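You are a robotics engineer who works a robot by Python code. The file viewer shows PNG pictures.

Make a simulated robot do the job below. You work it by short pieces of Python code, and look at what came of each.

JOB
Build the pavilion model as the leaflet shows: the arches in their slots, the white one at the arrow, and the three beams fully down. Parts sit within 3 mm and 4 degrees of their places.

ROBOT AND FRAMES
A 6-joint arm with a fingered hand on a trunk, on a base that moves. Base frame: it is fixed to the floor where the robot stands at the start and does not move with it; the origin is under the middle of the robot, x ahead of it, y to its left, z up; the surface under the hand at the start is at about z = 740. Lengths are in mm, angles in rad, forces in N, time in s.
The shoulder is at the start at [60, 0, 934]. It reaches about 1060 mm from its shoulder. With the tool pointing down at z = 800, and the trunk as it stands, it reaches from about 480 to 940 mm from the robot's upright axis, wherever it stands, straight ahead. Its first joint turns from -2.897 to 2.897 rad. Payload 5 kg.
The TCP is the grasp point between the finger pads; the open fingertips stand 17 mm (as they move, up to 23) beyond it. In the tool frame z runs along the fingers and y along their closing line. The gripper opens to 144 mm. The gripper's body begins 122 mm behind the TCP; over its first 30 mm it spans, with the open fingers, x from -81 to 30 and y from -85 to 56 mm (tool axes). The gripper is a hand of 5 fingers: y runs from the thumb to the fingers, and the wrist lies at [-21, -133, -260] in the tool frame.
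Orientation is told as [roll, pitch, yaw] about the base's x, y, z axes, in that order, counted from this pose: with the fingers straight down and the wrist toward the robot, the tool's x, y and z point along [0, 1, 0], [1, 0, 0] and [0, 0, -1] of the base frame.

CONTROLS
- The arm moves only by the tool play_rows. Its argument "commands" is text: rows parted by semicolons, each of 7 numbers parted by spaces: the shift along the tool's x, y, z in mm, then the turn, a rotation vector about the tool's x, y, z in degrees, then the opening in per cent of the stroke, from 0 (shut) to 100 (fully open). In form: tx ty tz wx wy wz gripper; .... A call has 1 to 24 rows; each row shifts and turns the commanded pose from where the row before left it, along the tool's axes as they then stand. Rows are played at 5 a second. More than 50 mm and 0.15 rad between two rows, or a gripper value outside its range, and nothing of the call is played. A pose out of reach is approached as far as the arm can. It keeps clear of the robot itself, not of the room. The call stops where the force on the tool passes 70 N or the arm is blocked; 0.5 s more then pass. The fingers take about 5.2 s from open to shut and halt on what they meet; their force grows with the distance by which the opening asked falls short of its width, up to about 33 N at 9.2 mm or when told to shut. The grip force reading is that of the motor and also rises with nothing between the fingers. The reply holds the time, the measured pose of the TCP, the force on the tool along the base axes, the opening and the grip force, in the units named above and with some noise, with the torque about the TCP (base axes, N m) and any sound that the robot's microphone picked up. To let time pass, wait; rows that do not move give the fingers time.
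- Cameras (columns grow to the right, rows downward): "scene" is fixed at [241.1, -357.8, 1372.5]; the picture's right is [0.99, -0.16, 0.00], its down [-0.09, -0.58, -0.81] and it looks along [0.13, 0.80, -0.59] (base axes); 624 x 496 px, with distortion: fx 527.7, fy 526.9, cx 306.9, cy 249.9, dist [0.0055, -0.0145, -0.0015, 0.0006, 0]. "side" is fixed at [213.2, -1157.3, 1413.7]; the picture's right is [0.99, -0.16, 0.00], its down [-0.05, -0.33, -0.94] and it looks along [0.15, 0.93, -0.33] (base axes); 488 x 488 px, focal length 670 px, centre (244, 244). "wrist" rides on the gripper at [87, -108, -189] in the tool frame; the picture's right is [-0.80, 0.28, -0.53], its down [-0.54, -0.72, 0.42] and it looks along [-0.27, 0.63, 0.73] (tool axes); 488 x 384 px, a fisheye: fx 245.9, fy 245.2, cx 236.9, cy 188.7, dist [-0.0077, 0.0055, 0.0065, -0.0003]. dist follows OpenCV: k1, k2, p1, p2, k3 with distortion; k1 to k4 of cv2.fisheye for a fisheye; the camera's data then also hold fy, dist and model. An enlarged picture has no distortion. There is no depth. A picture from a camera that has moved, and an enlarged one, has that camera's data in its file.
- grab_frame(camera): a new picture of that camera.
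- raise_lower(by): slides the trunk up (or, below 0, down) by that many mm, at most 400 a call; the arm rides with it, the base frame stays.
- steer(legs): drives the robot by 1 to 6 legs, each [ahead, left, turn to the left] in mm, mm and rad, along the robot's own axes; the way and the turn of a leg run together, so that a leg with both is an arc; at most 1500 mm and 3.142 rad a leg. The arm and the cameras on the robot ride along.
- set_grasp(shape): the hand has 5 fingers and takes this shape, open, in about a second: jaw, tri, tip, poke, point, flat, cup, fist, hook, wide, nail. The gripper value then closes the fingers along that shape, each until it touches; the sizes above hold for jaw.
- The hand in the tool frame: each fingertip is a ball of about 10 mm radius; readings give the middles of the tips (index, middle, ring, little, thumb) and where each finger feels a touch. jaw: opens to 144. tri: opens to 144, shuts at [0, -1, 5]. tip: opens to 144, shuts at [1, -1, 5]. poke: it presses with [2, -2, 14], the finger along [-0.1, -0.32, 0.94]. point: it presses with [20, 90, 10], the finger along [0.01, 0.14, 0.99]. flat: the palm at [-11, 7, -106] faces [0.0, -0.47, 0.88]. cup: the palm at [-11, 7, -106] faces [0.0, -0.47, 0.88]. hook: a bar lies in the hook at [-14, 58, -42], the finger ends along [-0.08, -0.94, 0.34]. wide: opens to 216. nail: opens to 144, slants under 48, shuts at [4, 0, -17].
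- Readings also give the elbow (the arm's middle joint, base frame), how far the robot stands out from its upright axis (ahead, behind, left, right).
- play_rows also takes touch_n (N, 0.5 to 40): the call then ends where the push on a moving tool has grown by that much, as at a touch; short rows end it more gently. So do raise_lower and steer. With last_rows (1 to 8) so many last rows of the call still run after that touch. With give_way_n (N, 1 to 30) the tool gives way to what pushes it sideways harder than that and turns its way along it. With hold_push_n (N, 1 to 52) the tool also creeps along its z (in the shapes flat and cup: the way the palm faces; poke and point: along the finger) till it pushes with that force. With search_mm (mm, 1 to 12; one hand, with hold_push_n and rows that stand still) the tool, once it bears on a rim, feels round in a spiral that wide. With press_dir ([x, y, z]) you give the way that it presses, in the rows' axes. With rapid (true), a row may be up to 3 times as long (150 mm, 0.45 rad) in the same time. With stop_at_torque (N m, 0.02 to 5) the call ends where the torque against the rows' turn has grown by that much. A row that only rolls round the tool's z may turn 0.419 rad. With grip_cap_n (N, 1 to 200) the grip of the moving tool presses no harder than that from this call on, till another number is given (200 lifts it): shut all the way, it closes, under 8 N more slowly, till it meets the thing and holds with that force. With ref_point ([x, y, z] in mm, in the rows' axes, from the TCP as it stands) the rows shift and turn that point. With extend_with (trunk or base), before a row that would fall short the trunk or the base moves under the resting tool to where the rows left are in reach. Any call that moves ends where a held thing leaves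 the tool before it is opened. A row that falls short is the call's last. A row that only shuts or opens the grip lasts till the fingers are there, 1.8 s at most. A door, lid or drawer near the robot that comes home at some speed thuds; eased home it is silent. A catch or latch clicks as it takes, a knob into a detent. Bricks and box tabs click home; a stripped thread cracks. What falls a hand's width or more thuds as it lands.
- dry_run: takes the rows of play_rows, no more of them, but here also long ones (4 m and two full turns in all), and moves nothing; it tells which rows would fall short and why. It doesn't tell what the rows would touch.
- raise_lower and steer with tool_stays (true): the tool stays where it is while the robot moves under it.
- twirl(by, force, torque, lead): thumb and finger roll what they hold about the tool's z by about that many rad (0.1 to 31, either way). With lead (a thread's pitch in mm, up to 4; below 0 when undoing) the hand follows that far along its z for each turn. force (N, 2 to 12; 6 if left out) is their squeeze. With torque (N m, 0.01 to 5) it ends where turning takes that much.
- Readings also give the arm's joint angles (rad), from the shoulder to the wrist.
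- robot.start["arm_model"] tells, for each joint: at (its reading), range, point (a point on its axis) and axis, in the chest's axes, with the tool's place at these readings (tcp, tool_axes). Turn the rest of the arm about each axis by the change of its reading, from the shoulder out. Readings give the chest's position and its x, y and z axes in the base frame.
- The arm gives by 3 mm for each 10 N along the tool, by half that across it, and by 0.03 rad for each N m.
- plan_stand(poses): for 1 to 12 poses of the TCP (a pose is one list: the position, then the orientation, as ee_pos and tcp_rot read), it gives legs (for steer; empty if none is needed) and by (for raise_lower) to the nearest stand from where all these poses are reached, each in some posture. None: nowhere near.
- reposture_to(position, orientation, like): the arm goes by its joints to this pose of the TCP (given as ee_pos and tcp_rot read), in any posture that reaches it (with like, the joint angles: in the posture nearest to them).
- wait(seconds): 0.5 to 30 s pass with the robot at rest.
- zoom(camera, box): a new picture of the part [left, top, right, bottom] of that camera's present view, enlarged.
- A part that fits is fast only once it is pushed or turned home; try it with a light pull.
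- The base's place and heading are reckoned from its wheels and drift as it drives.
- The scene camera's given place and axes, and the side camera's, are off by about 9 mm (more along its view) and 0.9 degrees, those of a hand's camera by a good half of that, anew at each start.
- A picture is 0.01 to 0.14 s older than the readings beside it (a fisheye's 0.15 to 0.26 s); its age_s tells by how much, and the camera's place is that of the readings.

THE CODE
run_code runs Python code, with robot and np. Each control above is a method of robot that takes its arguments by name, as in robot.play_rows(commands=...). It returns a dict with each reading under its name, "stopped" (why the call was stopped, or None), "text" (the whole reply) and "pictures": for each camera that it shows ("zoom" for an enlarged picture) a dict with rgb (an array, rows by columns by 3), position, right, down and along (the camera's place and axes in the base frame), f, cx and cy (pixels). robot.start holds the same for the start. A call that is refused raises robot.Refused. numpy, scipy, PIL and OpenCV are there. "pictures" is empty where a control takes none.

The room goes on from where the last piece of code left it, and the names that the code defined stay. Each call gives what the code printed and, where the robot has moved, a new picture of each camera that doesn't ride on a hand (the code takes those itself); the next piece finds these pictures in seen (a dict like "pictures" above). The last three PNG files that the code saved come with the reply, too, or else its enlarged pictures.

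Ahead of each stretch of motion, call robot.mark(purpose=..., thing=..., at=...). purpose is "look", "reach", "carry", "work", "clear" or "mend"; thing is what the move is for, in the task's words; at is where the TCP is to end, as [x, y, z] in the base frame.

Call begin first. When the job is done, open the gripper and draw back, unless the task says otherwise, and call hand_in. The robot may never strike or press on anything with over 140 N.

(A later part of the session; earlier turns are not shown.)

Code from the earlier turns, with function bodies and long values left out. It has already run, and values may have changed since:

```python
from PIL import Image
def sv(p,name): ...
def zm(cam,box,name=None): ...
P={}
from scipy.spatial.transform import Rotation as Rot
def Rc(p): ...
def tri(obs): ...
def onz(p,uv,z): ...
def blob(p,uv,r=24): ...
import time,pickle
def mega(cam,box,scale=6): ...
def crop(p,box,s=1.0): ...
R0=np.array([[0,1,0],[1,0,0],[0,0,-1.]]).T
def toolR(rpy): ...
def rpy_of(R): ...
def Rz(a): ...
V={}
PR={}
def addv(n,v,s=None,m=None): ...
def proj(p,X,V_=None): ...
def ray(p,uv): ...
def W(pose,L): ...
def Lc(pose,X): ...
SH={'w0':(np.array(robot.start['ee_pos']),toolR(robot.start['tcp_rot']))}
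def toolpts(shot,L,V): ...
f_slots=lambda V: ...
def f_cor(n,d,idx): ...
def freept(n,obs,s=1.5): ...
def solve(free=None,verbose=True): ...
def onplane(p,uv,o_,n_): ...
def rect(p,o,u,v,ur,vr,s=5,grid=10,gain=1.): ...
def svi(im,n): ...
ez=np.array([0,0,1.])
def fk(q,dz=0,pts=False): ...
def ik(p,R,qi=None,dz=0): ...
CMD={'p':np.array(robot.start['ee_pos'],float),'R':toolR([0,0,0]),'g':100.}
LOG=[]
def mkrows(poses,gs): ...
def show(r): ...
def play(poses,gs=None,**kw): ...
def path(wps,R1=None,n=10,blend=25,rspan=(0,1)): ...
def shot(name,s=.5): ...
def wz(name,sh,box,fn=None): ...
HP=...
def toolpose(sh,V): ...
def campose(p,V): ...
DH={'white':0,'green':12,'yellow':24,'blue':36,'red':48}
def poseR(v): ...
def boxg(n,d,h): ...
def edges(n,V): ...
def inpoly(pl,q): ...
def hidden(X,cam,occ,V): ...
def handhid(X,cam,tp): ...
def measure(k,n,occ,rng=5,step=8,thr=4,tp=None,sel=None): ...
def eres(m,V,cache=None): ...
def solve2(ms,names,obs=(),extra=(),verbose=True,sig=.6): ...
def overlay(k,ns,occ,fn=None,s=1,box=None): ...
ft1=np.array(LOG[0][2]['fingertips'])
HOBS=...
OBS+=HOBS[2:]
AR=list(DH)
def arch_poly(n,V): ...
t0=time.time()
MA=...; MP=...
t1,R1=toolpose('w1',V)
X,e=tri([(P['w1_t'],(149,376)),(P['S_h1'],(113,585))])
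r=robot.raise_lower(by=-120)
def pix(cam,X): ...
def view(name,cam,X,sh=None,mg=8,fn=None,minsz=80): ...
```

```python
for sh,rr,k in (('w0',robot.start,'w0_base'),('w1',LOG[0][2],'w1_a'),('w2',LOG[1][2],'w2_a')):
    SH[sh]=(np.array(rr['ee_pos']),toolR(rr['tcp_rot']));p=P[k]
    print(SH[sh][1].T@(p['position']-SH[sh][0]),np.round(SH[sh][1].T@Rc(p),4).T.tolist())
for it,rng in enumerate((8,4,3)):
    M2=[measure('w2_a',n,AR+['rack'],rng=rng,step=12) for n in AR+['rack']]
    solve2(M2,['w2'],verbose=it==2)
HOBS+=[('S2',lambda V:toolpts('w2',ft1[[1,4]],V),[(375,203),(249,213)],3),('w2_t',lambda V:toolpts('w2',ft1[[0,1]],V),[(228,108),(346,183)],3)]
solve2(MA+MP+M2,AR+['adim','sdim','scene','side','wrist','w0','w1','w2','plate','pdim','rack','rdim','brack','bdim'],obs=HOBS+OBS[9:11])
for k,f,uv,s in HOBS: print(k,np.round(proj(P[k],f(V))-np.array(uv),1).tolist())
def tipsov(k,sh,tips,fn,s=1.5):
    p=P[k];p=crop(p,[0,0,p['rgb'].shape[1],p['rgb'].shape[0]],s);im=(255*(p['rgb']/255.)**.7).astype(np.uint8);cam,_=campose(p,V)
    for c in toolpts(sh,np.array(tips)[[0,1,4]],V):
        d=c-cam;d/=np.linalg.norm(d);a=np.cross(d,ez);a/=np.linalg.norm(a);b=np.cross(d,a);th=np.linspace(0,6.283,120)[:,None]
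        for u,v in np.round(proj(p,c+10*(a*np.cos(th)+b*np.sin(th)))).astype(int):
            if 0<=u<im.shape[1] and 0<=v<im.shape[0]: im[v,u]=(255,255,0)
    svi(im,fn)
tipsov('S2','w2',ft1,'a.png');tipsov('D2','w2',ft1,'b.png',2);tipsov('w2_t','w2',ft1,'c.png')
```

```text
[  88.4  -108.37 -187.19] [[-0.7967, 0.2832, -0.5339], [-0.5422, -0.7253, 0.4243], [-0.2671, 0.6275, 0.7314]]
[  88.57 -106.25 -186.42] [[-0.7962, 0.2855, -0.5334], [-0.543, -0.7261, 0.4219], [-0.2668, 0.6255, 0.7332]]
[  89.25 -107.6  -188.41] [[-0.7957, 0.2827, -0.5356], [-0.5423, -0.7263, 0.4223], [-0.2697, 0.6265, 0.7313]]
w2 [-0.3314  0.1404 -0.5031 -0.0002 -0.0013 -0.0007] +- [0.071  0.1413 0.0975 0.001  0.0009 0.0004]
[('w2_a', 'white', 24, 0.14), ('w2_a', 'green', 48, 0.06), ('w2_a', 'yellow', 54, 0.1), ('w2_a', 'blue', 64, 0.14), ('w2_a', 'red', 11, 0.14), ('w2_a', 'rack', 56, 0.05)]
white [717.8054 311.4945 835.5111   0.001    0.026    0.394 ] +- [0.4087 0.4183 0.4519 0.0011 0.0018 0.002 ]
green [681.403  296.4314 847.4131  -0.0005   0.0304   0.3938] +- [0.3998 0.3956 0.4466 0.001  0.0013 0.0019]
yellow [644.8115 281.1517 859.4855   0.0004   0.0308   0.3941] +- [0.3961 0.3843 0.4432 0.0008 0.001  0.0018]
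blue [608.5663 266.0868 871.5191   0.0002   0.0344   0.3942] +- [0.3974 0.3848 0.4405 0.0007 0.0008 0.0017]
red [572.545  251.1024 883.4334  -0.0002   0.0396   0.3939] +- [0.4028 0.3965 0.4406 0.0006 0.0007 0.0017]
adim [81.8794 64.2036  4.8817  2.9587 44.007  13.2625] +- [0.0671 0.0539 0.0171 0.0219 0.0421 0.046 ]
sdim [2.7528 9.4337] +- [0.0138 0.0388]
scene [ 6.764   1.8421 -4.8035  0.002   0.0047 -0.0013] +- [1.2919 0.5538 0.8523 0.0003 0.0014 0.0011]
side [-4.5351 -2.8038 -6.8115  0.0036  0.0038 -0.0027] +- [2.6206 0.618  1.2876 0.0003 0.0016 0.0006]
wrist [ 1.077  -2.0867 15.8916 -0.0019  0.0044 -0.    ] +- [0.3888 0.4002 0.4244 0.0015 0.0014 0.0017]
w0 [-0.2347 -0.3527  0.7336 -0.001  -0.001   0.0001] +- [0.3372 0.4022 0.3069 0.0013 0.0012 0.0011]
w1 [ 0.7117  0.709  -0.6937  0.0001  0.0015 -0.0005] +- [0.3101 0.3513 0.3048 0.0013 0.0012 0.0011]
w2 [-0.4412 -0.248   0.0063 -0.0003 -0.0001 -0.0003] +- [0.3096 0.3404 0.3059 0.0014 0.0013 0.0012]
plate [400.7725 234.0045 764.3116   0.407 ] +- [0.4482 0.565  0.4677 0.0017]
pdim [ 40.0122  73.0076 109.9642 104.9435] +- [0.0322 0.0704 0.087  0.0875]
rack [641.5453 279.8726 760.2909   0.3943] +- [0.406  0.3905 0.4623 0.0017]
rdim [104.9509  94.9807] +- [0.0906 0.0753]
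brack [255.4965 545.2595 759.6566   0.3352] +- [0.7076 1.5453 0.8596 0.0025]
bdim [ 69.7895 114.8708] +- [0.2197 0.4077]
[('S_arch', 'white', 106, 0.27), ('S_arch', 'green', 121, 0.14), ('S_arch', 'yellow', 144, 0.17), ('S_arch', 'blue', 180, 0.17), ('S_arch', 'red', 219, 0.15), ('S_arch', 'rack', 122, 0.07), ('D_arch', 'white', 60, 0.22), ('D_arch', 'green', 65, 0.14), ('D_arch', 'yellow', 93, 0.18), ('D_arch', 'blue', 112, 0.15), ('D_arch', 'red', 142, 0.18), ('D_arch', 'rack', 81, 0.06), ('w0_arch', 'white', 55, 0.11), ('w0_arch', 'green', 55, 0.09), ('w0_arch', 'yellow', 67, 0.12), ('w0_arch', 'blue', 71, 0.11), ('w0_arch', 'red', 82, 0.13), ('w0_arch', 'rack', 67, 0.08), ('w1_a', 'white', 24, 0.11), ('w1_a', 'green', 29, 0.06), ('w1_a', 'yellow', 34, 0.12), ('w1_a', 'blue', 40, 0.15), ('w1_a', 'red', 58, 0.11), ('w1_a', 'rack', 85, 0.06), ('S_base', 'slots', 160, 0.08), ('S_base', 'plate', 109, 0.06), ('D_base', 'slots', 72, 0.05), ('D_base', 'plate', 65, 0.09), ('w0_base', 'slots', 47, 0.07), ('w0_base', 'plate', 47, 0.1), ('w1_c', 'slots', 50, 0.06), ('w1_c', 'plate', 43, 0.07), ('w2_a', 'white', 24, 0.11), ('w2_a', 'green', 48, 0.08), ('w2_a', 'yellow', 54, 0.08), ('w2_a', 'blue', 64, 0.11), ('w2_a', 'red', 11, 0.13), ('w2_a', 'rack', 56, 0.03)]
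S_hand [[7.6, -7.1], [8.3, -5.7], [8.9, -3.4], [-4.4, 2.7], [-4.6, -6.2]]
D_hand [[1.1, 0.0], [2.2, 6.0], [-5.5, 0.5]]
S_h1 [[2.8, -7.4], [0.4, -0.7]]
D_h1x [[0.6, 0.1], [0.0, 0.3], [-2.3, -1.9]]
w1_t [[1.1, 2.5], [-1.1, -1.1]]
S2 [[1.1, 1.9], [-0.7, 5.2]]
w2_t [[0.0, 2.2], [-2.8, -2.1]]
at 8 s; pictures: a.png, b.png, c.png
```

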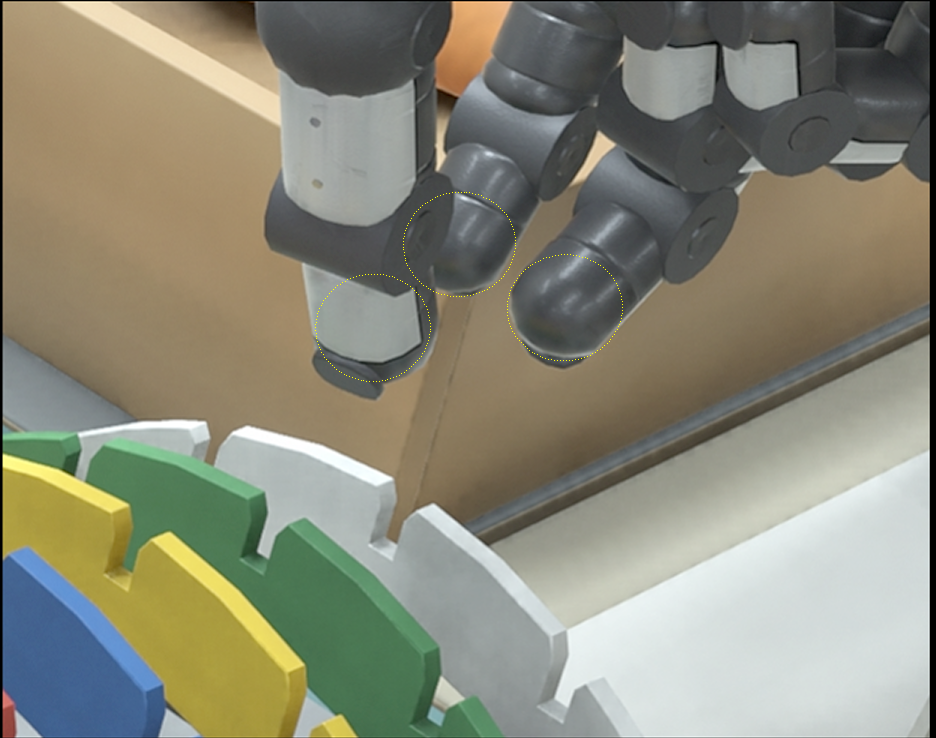

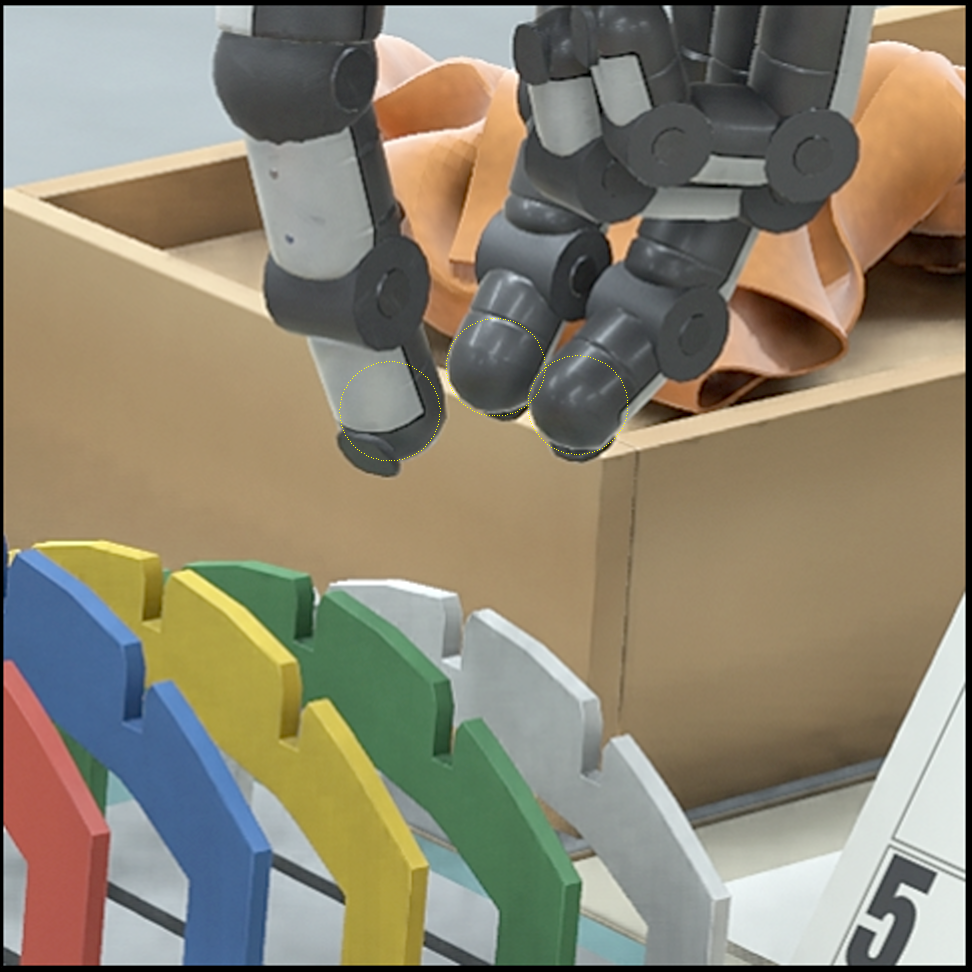

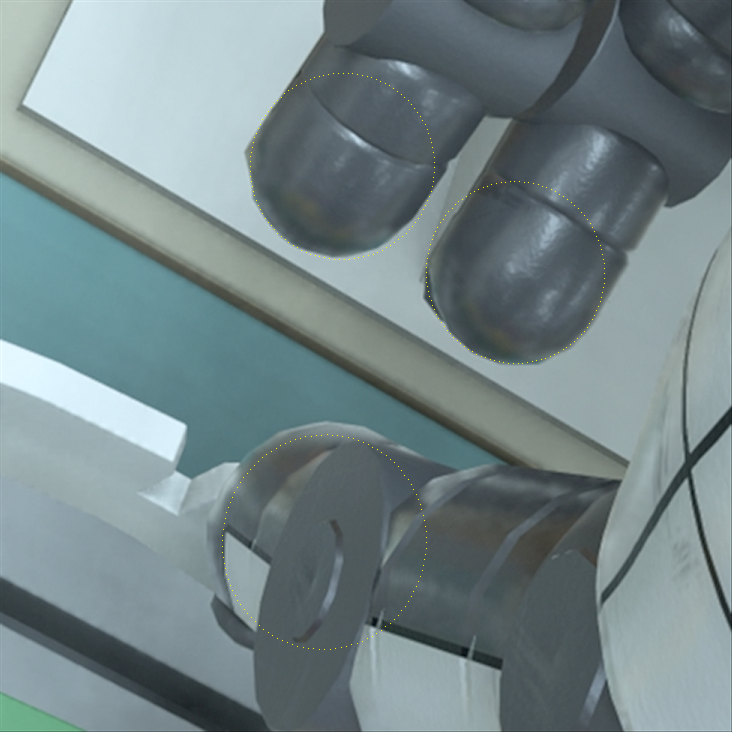

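```python
yp,yr,yb=V['plate'][3],V['rack'][3],V['brack'][3]
OFF=np.array([-0.4,-0.8,0.8])
def apt(n,L): return V[n][:3]+poseR(V[n])@np.array(L,float)
g=apt('white',[0,0.3,-4.2])-OFF;ex=Rz(yr)[:,0]
robot.mark(purpose='reach',thing='white arch',at=g.tolist())
r=play(path([g+1.8*ex+[0,0,22],g+1.8*ex],toolR([-.002,-.002,yr]),n=10,blend=8),9.5,touch_n=4)
if not r['stopped']:
    r=play(path([g],n=2)+[(g,CMD['R'])]*3,0,grip_cap_n=15);print(r['text'])
```

```text
t 11.0 stopped: None
 ee [718.8, 312.9, 831.4] [-0.002, -0.001, 0.399] | cmd [719.65 313.22 830.51] [-0.002, -0.002, 0.3942]
 F [-0.5, -0.3, -0.4] T [-0.01, 0.0, 0.0] w 13.5 gf 0.0
 tips [[12.3, 17.8, 6.5], [-12.7, 16.6, 5.8], [-34.7, -10.2, -78.9], [-51.6, -11.1, -87.9], [-0.2, -18.0, 4.6]] {"joints allow a turn about the tool's z of": [1.396, -1.222]}
t 13.1 stopped: None
 ee [717.9, 312.8, 830.5] [-0.001, -0.001, 0.394] | cmd [717.99 312.53 830.51] [-0.002, -0.002, 0.3942]
 F [1.4, -0.6, -0.1] T [0.02, -0.01, -0.02] w 0.8 gf 15.6
 tips [[12.6, 8.5, 6.0], [-13.2, 9.7, 4.7], [-35.1, -8.1, -92.0], [-52.1, -8.1, -98.9], [0.8, -10.5, 4.5]] {'mean force': [0.06, -0.41, 0.09], 'touch': [[13.4, 1.9, 6.2], [-13.1, 2.2, 5.0], None, None, [-0.4, -2.8, 4.5]], "joints allow a turn about the tool's z of": [1.396, -1.222]}
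t: 13.1
ee_pos: [717.9, 312.8, 830.5]
tcp_rot: [-0.001, -0.001, 0.394]
wrist_force: [1.4, -0.6, -0.1]
mean force: [0.06, -0.41, 0.09]
wrist_torque: [0.02, -0.01, -0.02]
gripper_width: 0.8
gripper_force: 15.6
shape: tri
fingertips: [[12.6, 8.5, 6.0], [-13.2, 9.7, 4.7], [-35.1, -8.1, -92.0], [-52.1, -8.1, -98.9], [0.8, -10.5, 4.5]]
touch: [[13.4, 1.9, 6.2], [-13.1, 2.2, 5.0], -, -, [-0.4, -2.8, 4.5]]
joint angles: [-0.417, 0.422, 0.0, 1.312, -0.251, 0.883, -0.202]
elbow: [224.2, 74.4, 1119.6]
joints allow a turn about the tool's z of: [1.396, -1.222]
trunk travel left (down, up): [-223.0, 367.0]
robot x, y, heading: [2.6, -1.0, 0.004]
stands out: [790.0, 319.0, 364.0, 319.0]
chest position: [1.3, 2.2, 814.3]
chest axes: [[1.0, 0.0, -0.0013], [0.0, 1.0, -0.0012], [0.0013, 0.0012, 1.0]]
at 13 s; pictures: scene, side
```

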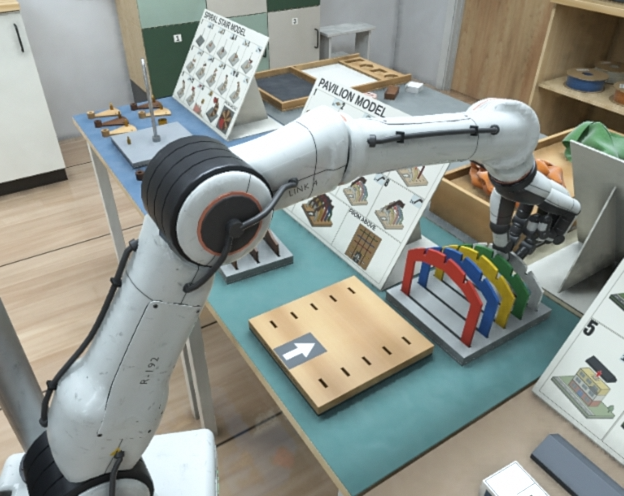

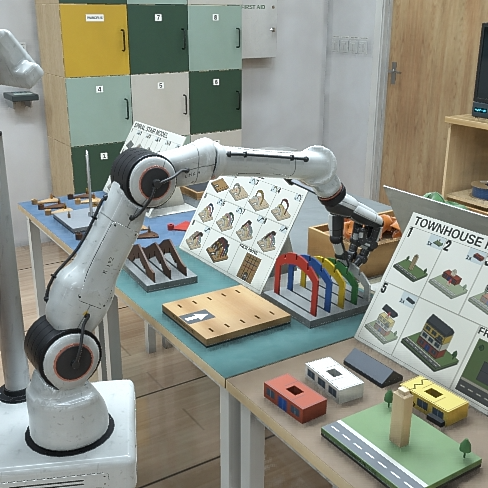

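```python
NS=[3]
def newshot():
    sh='w%d'%NS[0];NS[0]+=1;rr=LOG[-1][2];SH[sh]=(np.array(rr['ee_pos']),toolR(rr['tcp_rot']));addv(sh,np.zeros(6),[.7,.7,.7,.002,.002,.002]);return sh
def apts(n): 
    A,B=edges(n,V);return A
sh=newshot()
view(sh+'S','scene',np.r_[apts('white'),apts('green')],sh,fn='a.png');view(sh+'D','side',np.r_[apts('white'),apts('green')],sh);view(sh+'W','wrist',np.r_[apts('white'),apts('yellow')],sh,fn='b.png')
for it,rng in enumerate((8,4,3)):
    M=[measure(sh+c,n,AR+['rack'],rng=rng,step=12) for n in AR+['rack'] for c in 'SDW']
    solve2(M,[sh,'white','green'],verbose=it==2)
for n in AR: print(n,Lc(V['rack'],V[n][:3]),np.degrees(V[n][3:]-[0,0,V['rack'][3]]))
```

```text
w3 [ 0.0529 -1.3771  0.7766 -0.0006 -0.0011  0.0025] +- [0.0345 0.0802 0.0867 0.0009 0.0007 0.0003]
white [717.1383 311.4878 836.3464  -0.0093   0.0217   0.3964] +- [0.09   0.1134 0.0982 0.0011 0.0019 0.0011]
green [681.4172 296.4129 847.4489   0.       0.0302   0.3935] +- [0.0617 0.0798 0.0659 0.0009 0.0014 0.0008]
[('w3S', 'white', 90, 0.24), ('w3D', 'white', 51, 0.16), ('w3W', 'white', 30, 0.13), ('w3S', 'green', 116, 0.21), ('w3D', 'green', 63, 0.24), ('w3W', 'green', 48, 0.08), ('w3S', 'yellow', 138, 0.22), ('w3D', 'yellow', 88, 0.23), ('w3W', 'yellow', 78, 0.09), ('w3S', 'blue', 121, 0.19), ('w3D', 'blue', 79, 0.18), ('w3W', 'blue', 100, 0.17), ('w3S', 'red', 115, 0.27), ('w3D', 'red', 77, 0.17), ('w3S', 'rack', 32, 0.28), ('w3D', 'rack', 47, 0.13), ('w3W', 'rack', 51, 0.04)]
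white [[81.94  0.15 76.06]] [-0.53  1.24  0.13]
green [[43.17 -0.04 87.16]] [ 0.    1.73 -0.04]
yellow [[ 3.51 -0.07 99.19]] [ 0.02  1.77 -0.01]
blue [[-35.74  -0.06 111.23]] [ 0.01  1.97 -0.  ]
red [[-74.76  -0.06 123.14]] [-0.01  2.27 -0.02]
at 13 s; pictures: a.png, b.png
```

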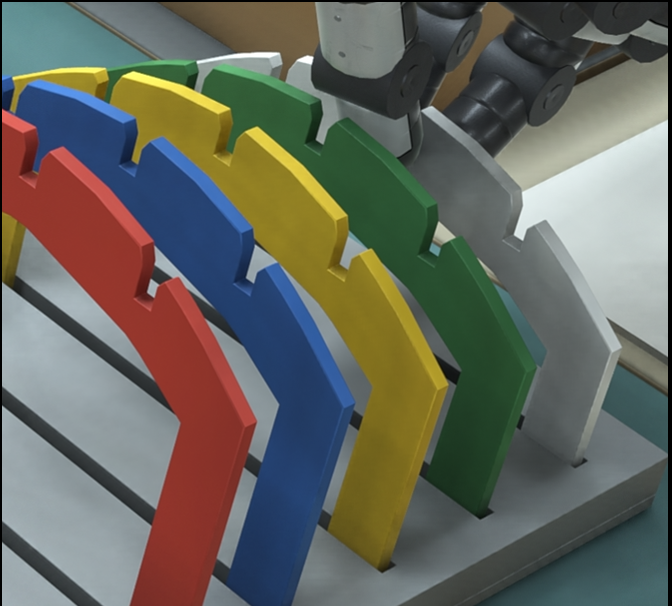

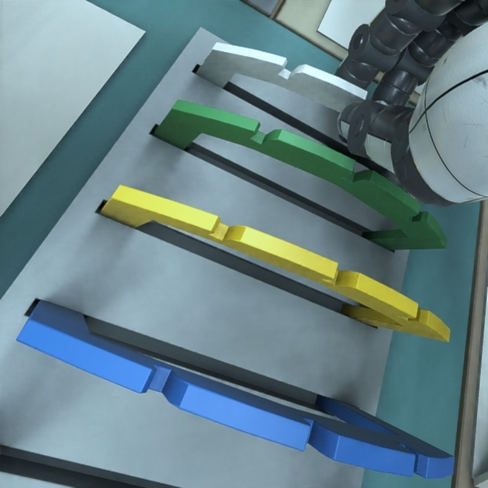

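```python
OFF=np.array([-0.2,-1.0,0.9])
def inhand(n,sh):
    t,R=toolpose(sh,V);return R.T@(V[n][:3]-t),R.T@poseR(V[n])
IH=inhand('white',sh)
def predict(n,sh,IH):
    t,R=toolpose(sh,V);V[n]=np.r_[t+R@IH[0],Rot.from_matrix(R@IH[1]).as_euler('xyz')];PR[n]=(V[n].copy(),np.array([5,5,5,.1,.1,.1]))
tgt=W(V['plate'],[-80,0,100])[0]-OFF
robot.mark(purpose='carry',thing='white arch',at=W(V['plate'],[-80,0,70])[0].tolist())
p0=CMD['p'].copy()
r=play(path([p0+0.5*ex+[0,0,20]],n=5),touch_n=6)
if not r['stopped']:
    up=p0+[0,0,152];ov=W(V['plate'],[40,-15,0])[0];ov[2]=up[2]
    ps=path([up,ov,tgt+[0,0,35],tgt],toolR([-.002,-.002,yp]),n=24,blend=45)
    print(robot.dry_run(commands=mkrows(ps,[0]*24)[0])['text'])
    r=play(ps)
```

```text
t 14.7 stopped: None
 ee [717.5, 311.1, 851.8] [-0.002, -0.001, 0.398] | cmd [718.45 312.73 850.51] [-0.002, -0.002, 0.3942]
 F [0.5, -0.2, -0.7] T [0.0, 0.0, -0.02] w 0.8 gf 14.8
 tips [[12.6, 8.5, 6.0], [-13.2, 9.7, 4.7], [-35.5, -6.7, -93.2], [-53.0, -7.0, -100.3], [0.8, -10.5, 4.5]] {'touch': [[10.7, 2.4, 5.8], [-13.0, 2.3, 5.2], None, None, [-0.2, -3.7, 4.8]], "joints allow a turn about the tool's z of": [1.396, -1.047]}
would fall short: row 18, 19, 20, 21, 22, 23 (row 18: the arm would meet the robot's body; short by 28.0 mm and 0.0 rad; no clear posture reaches the last pose from here; it does with the base 100.0 mm ahead and 0.0 to the left; it does with the tool turned by [0.105, -0.244, 0.0] rad about the base axes; with extend_with the robot looks for a place from which the rows are in reach)
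fingertips at the last pose, as now bent (base frame): [[330.0, 218.0, 859.0], [341.0, 195.0, 860.0], [334.0, 168.0, 958.0], [342.0, 151.0, 965.0], [317.0, 198.0, 861.0]]
t 19.2 stopped: None
 ee [414.1, 227.5, 961.0] [-0.004, 0.0, 0.406] | cmd [327.51 203.34 863.41] [-0.002, -0.002, 0.407]
 F [-0.2, -0.4, 0.6] T [-0.04, -0.03, 0.01] w 0.7 gf 15.3
 tips [[12.9, 9.7, 6.3], [-11.6, 10.1, 4.7], [-35.8, -7.2, -93.9], [-53.0, -7.0, -100.3], [0.8, -10.5, 4.5]] {'touch': [[12.2, 0.5, 4.5], [-12.0, 2.1, 5.1], None, None, [-1.0, -3.1, 5.4]], 'out of reach, approached as far as the arm can': "row 18 (row 18: the arm would meet the robot's body; short by 28.0 mm and 0.0 rad)", "joints allow a turn about the tool's z of": [1.92, -1.92]}
at 19 s; pictures: scene, side
```

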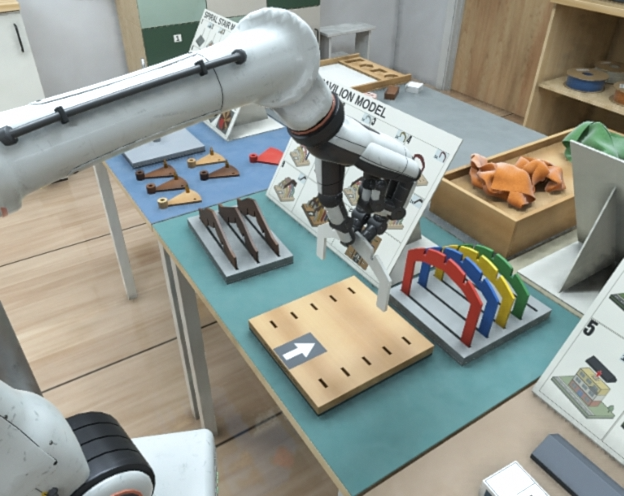

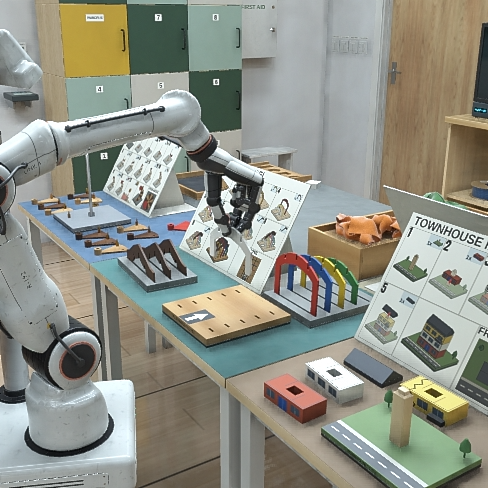

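```python
print(r['text'])
CMD['p']=np.array(r['ee_pos'])-OFF;CMD['R']=toolR([-.002,-.002,0.405])
def ps_(p,y,pitch=0): return [*np.round(p,1).tolist(),0,pitch,float(y)]
TT=[ps_(W(V['plate'],[-80,0,68])[0],yp),ps_(W(V['plate'],[-85,0,135])[0],yp),ps_(W(V['plate'],[-40,0,170])[0],yp),ps_(W(V['rack'],[43,0,83])[0],yr),ps_(W(V['rack'],[3,0,250])[0],yr),
ps_(W(V['brack'],[-44,0,64])[0],yb),ps_(W(V['brack'],[44,0,64])[0],yb),ps_(W(V['plate'],[0,44,118])[0],yp-np.pi/2),ps_(W(V['plate'],[0,-44,118])[0],yp-np.pi/2),ps_(W(V['plate'],[0,0,128])[0],yp+np.pi/2),ps_(W(V['plate'],[0,-44,220])[0],yp-np.pi/2)]
print(robot.plan_stand(poses=TT)['text'])
for t in TT: print(t,robot.plan_stand(poses=[t])['text'].replace('\n',' '))
sh=newshot();predict('white',sh,IH)
view(sh+'S','scene',apts('white'),sh,fn='a.png');view(sh+'D','side',apts('white'),sh,fn='b.png');view(sh+'W','wrist',apts('white'),sh,fn='c.png');
```

```text
t: 19.2
ee_pos: [414.1, 227.5, 961.0]
tcp_rot: [-0.004, 0.0, 0.406]
wrist_force: [-0.2, -0.4, 0.6]
wrist_torque: [-0.04, -0.03, 0.01]
gripper_width: 0.7
gripper_force: 15.3
shape: tri
fingertips: [[12.9, 9.7, 6.3], [-11.6, 10.1, 4.7], [-35.8, -7.2, -93.9], [-53.0, -7.0, -100.3], [0.8, -10.5, 4.5]]
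touch: [[12.2, 0.5, 4.5], [-12.0, 2.1, 5.1], -, -, [-1.0, -3.1, 5.4]]
joint angles: [-0.578, -0.454, 0.0, 1.943, -0.456, 1.196, -0.126]
elbow: [-40.8, -64.7, 1148.0]
out of reach, approached as far as the arm can: row 18 (row 18: the arm would meet the robot's body; short by 28.0 mm and 0.0 rad)
joints allow a turn about the tool's z of: [1.92, -1.92]
trunk travel left (down, up): [-223.0, 367.0]
robot x, y, heading: [2.6, -1.0, 0.004]
stands out: [486.0, 319.0, 319.0, 319.0]
chest position: [0.7, 0.1, 813.5]
chest axes: [[1.0, 0.0, -0.0001], [0.0, 1.0, -0.0007], [0.0001, 0.0007, 1.0]]
legs: [[0.0, -75.0, 0.0]]
by: 100.0
[327.3, 202.3, 832.3, 0, 0, 0.4069615622976114] legs: [[0.0, -75.0, 0.0]] by: 0.0
[322.7, 200.4, 899.3, 0, 0, 0.4069615622976114] legs: [[0.0, -75.0, 0.0]] by: 0.0
[364.0, 218.2, 934.3, 0, 0, 0.4069615622976114] legs: [[-75.0, 0.0, 0.0]] by: 0.0
[681.2, 296.4, 843.3, 0, 0, 0.3942500291234576] legs: [] by: 100.0
[644.3, 281.0, 1010.3, 0, 0, 0.3942500291234576] legs: [] by: 200.0
[213.9, 530.8, 823.7, 0, 0, 0.3351657609596615] legs: [] by: 0.0
[297.0, 559.7, 823.7, 0, 0, 0.3351657609596615] legs: [] by: 0.0
[383.4, 274.4, 882.3, 0, 0, -1.163834764497285] legs: [] by: 0.0
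[418.2, 193.6, 882.3, 0, 0, -1.163834764497285] legs: [] by: 0.0
[400.8, 234.0, 892.3, 0, 0, 1.977757889092508] legs: [] by: 0.0
[418.2, 193.6, 984.3, 0, 0, -1.163834764497285] legs: [] by: 0.0
at 19 s; pictures: scene, side, a.png, b.png, c.png
```

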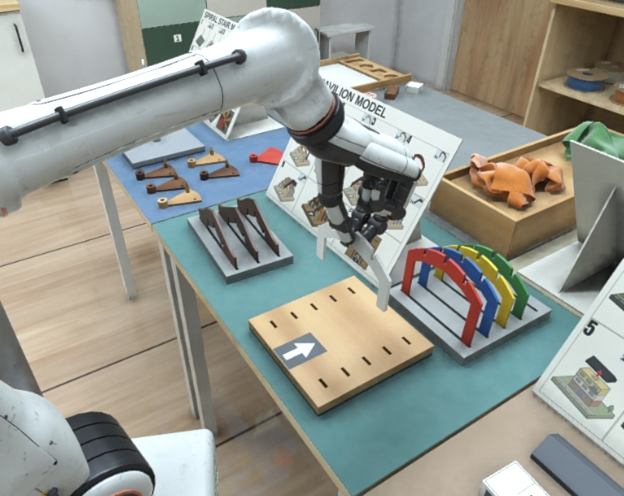

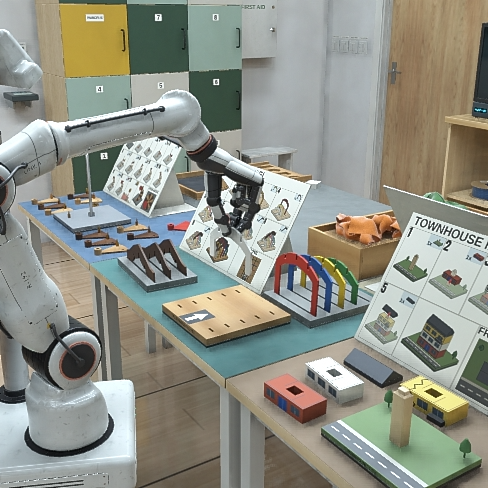

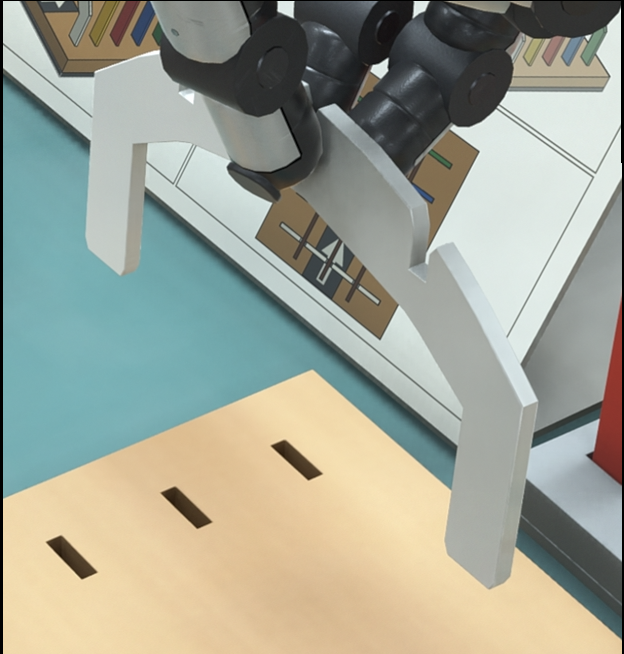

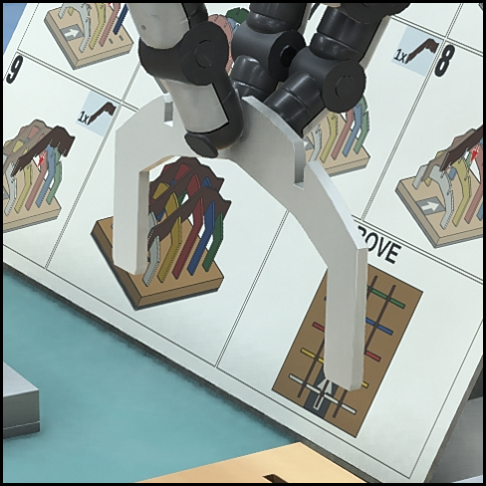

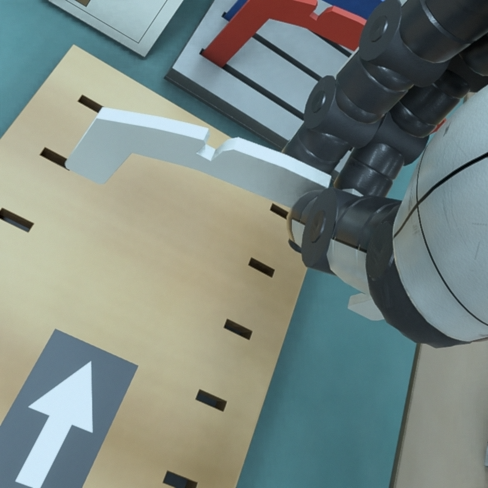

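```python
V['aleg']=np.array([89.,2,4]);PR['aleg']=(V['aleg'].copy(),np.array([3,1,2.]))
for it,rng in enumerate((12,8,4,3)):
    M=[measure(sh+c,n,['white'],rng=rng,step=8) for n in ['white'] for c in 'SDW']+[measure(sh+'W',n,['white','rack'],rng=rng) for n in ('slots','plate','red','rack')]
    solve2(M,[sh,'white']+(['aleg'] if it>0 else []),verbose=it==3,sig=[2,1,.6,.6][it])
print(IH[0],np.degrees(Rot.from_matrix(R0@IH[1]).as_euler('xyz')));IH=inhand('white',sh);print(IH[0],np.degrees(Rot.from_matrix(R0@IH[1]).as_euler('xyz')))
print(toolpose(sh,V)[0],np.round(rpy_of(toolpose(sh,V)[1]),4).tolist())
a=overlay(sh+'S',['white'],['white'],None,5,[430,500,530,600]);b=crop(P[sh+'S'],[430,500,530,600],5)['rgb'];c=crop(P[sh+'S'],[65,190,165,290],5)['rgb'];d=crop(P[sh+'D'],[295,310,395,410],5)['rgb']
svi(np.vstack([np.hstack([a,b]),np.hstack([c,d])]),'a.png')
def dry(poses,shift=(0,0,0)):
    s=mkrows([(p-np.array(shift),R) for p,R in poses],[CMD['g']]*len(poses))[0]
    return robot.dry_run(commands=s)['text'].split('\n')[0]
def PP(f,L,y): return (W(V[f],L)[0],toolR([0,0,y]))
seqA=[PP('plate',[-80,0,140],yp),PP('plate',[-85,0,100],yp),PP('plate',[-85,0,66],yp),PP('plate',[-40,0,190],yp),PP('rack',[3,0,250],yr),PP('rack',[46,0,83],yr)]
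seqB=[PP('plate',[0,0,210],yp),PP('brack',[-44,0,64],yb),PP('brack',[0,0,230],yb),PP('plate',[0,44,220],yp-np.pi/2),PP('plate',[0,-44,220],yp-np.pi/2),PP('plate',[0,-44,118],yp-np.pi/2)]
seqC=[PP('plate',[0,0,210],yp),PP('brack',[0,0,64],yb),PP('brack',[0,0,230],yb),PP('plate',[0,0,230],yp+np.pi/2),PP('plate',[0,0,128],yp+np.pi/2)]
for s in [(-70,-70,0),(-70,-70,60),(-90,-60,0),(-90,-60,60),(-100,-80,0),(-100,-80,60),(-40,-80,60),(-50,-100,0)]:
    print(s);[print('   ',dry(q,s)[:150]) for q in (seqA,seqB,seqC)]
```

```text
w4 [-0.2247 -0.2508  0.8754 -0.0031 -0.0008 -0.0026] +- [0.0957 0.1508 0.1545 0.0007 0.0004 0.0005]
white [413.4174 227.1582 966.857   -0.0075   0.0457   0.4297] +- [0.0503 0.1234 0.0888 0.0006 0.0008 0.0003]
aleg [89.6927  1.5222  3.093 ] +- [0.0929 0.7283 1.4797]
[('w4S', 'white', 230, 0.21), ('w4D', 'white', 141, 0.18), ('w4W', 'white', 83, 0.17), ('w4W', 'slots', 33, 0.08), ('w4W', 'plate', 62, 0.06), ('w4W', 'red', 42, 0.84), ('w4W', 'rack', 20, 0.05)]
[ 0.36 -0.72 -5.07] [-0.42  1.34  0.  ]
[ 0.06 -0.46 -4.98] [-0.02  2.58  1.53]
[413.88 227.25 961.88] [-0.0071, 0.0005, 0.4034]
(-70, -70, 0)
    every row is in reach
    every row is in reach
    every row is in reach
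(-70, -70, 60)
    every row is in reach
    every row is in reach
    every row is in reach
(-90, -60, 0)
    would fall short: row 5 (row 5: the arm is stretched; short by 7.0 mm and 0.0 rad; another posture of the arm reaches the last pose; with extend_with 
    every row is in reach
    every row is in reach
(-90, -60, 60)
    every row is in reach
    every row is in reach
    every row is in reach
(-100, -80, 0)
    would fall short: row 5, 6 (row 5: the arm is stretched; short by 23.0 mm and 0.0 rad; another posture of the arm reaches the last pose; with extend_w
    every row is in reach
    every row is in reach
(-100, -80, 60)
    every row is in reach
    every row is in reach
    every row is in reach
(-40, -80, 60)
    every row is in reach
    every row is in reach
    every row is in reach
(-50, -100, 0)
    every row is in reach
    would fall short: row 4 (row 4: joint 5 at its end (1 is at the shoulder); short by 18.0 mm and 0.105 rad; another posture of the arm reaches the last
    every row is in reach
at 19 s; pictures: scene, side, a.png
```

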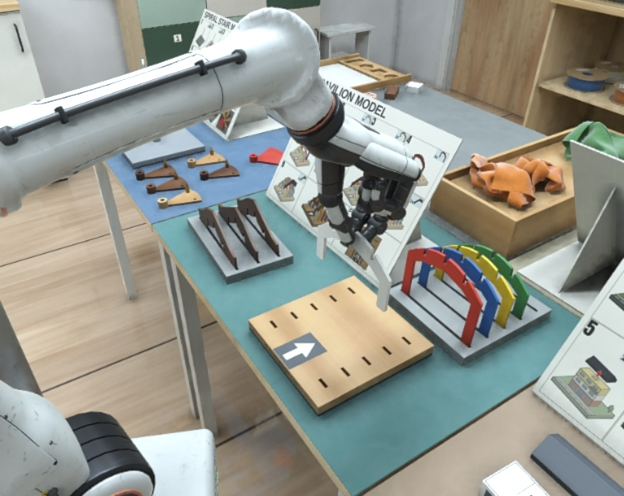

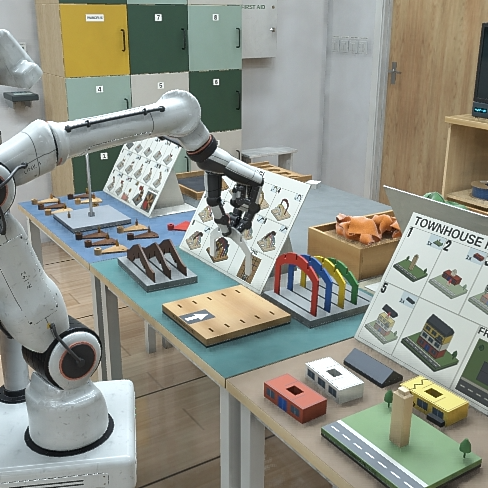

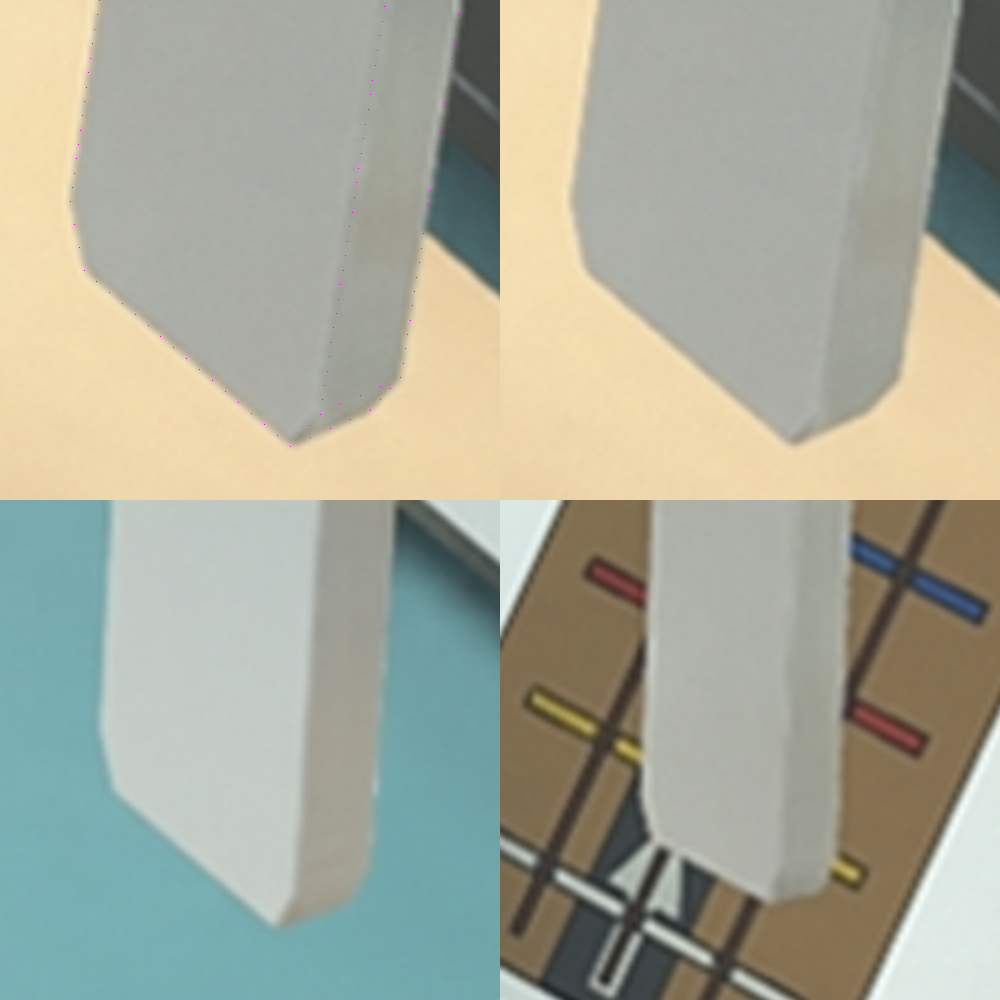

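```python
for s in [(-40,-40,0),(-50,-50,0),(-60,-60,0),(-70,-40,0),(-70,-55,0),(-85,-30,0),(-85,-45,0),(-50,-70,0),(-80,-70,0)]:
    print(s,[dry(q,s)[:75] for q in (seqA,seqB)])
```

```text
(-40, -40, 0) ["would fall short: row 1, 2, 3, 4 (row 1: the arm would meet the robot's bod", 'every row is in reach']
(-50, -50, 0) ["would fall short: row 1, 2, 3, 4 (row 1: the arm would meet the robot's bod", 'every row is in reach']
(-60, -60, 0) ['every row is in reach', 'every row is in reach']
(-70, -40, 0) ["would fall short: row 1, 2, 3, 4 (row 1: the arm would meet the robot's bod", 'every row is in reach']
(-70, -55, 0) ['every row is in reach', 'every row is in reach']
(-85, -30, 0) ["would fall short: row 1, 2, 3 (row 1: the arm would meet the robot's body; ", 'every row is in reach']
(-85, -45, 0) ['every row is in reach', 'every row is in reach']
(-50, -70, 0) ['every row is in reach', 'every row is in reach']
(-80, -70, 0) ['every row is in reach', 'every row is in reach']
at 19 s; pictures: scene, side
```

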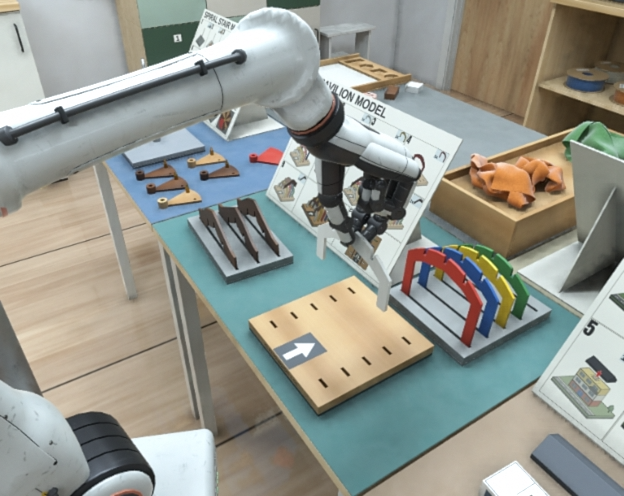

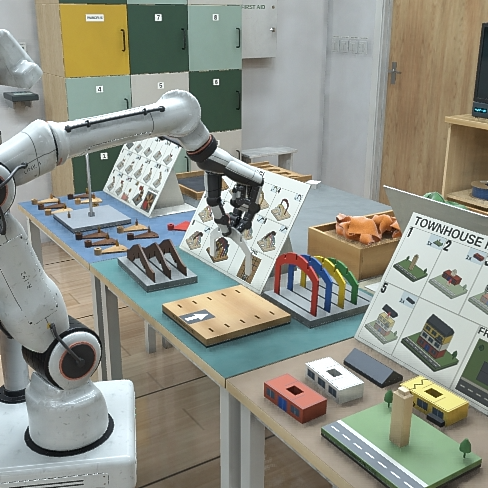

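```python
robot.mark(purpose='carry',thing='white arch',at=W(V['plate'],[-80,0,70])[0].tolist())
r=robot.steer(legs=[[-75,-65,0]]);print(r['text']);CMD['p']=CMD['p']+[-75,-65,0];LOG.append((CMD['p'].copy(),CMD['R'].copy(),r))
sh=newshot();PR[sh]=(np.zeros(6),np.array([6,6,1,.003,.003,.02]));predict('white',sh,IH)
PLC=lambda:W(V['plate'],[[-90,90,0],[90,90,0],[90,-90,0],[-90,-90,0]])
view(sh+'S','scene',apts('white'),sh,fn='a.png');view(sh+'D','side',apts('white'),sh);view(sh+'W','wrist',np.r_[apts('white'),PLC()],sh);
overlay(sh+'W',['white','slots','plate'],['white'],'b.png',2);
```

```text
t: 20.5
ee_pos: [340.1, 162.4, 960.9]
tcp_rot: [-0.004, -0.002, 0.406]
wrist_force: [0.1, 0.7, -1.8]
wrist_torque: [-0.04, 0.0, 0.0]
gripper_width: 0.7
gripper_force: 14.6
shape: tri
fingertips: [[12.9, 9.7, 6.3], [-11.6, 10.1, 4.7], [-35.8, -7.2, -93.9], [-53.0, -7.0, -100.3], [0.8, -10.5, 4.5]]
touch: [[12.3, 1.4, 4.5], [-12.2, 2.0, 4.8], -, -, [-0.7, -3.7, 5.3]]
joint angles: [-0.576, -0.454, 0.0, 1.943, -0.452, 1.194, -0.127]
elbow: [-116.9, -129.7, 1148.4]
trunk travel left (down, up): [-223.0, 367.0]
robot x, y, heading: [-73.1, -63.7, 0.007]
stands out: [487.0, 319.0, 319.0, 319.0]
chest position: [-75.2, -64.2, 812.9]
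chest axes: [[1.0, 0.001, -0.0003], [-0.001, 1.0, -0.0009], [0.0003, 0.0009, 1.0]]
at 20 s; pictures: scene, side, a.png, b.png
```

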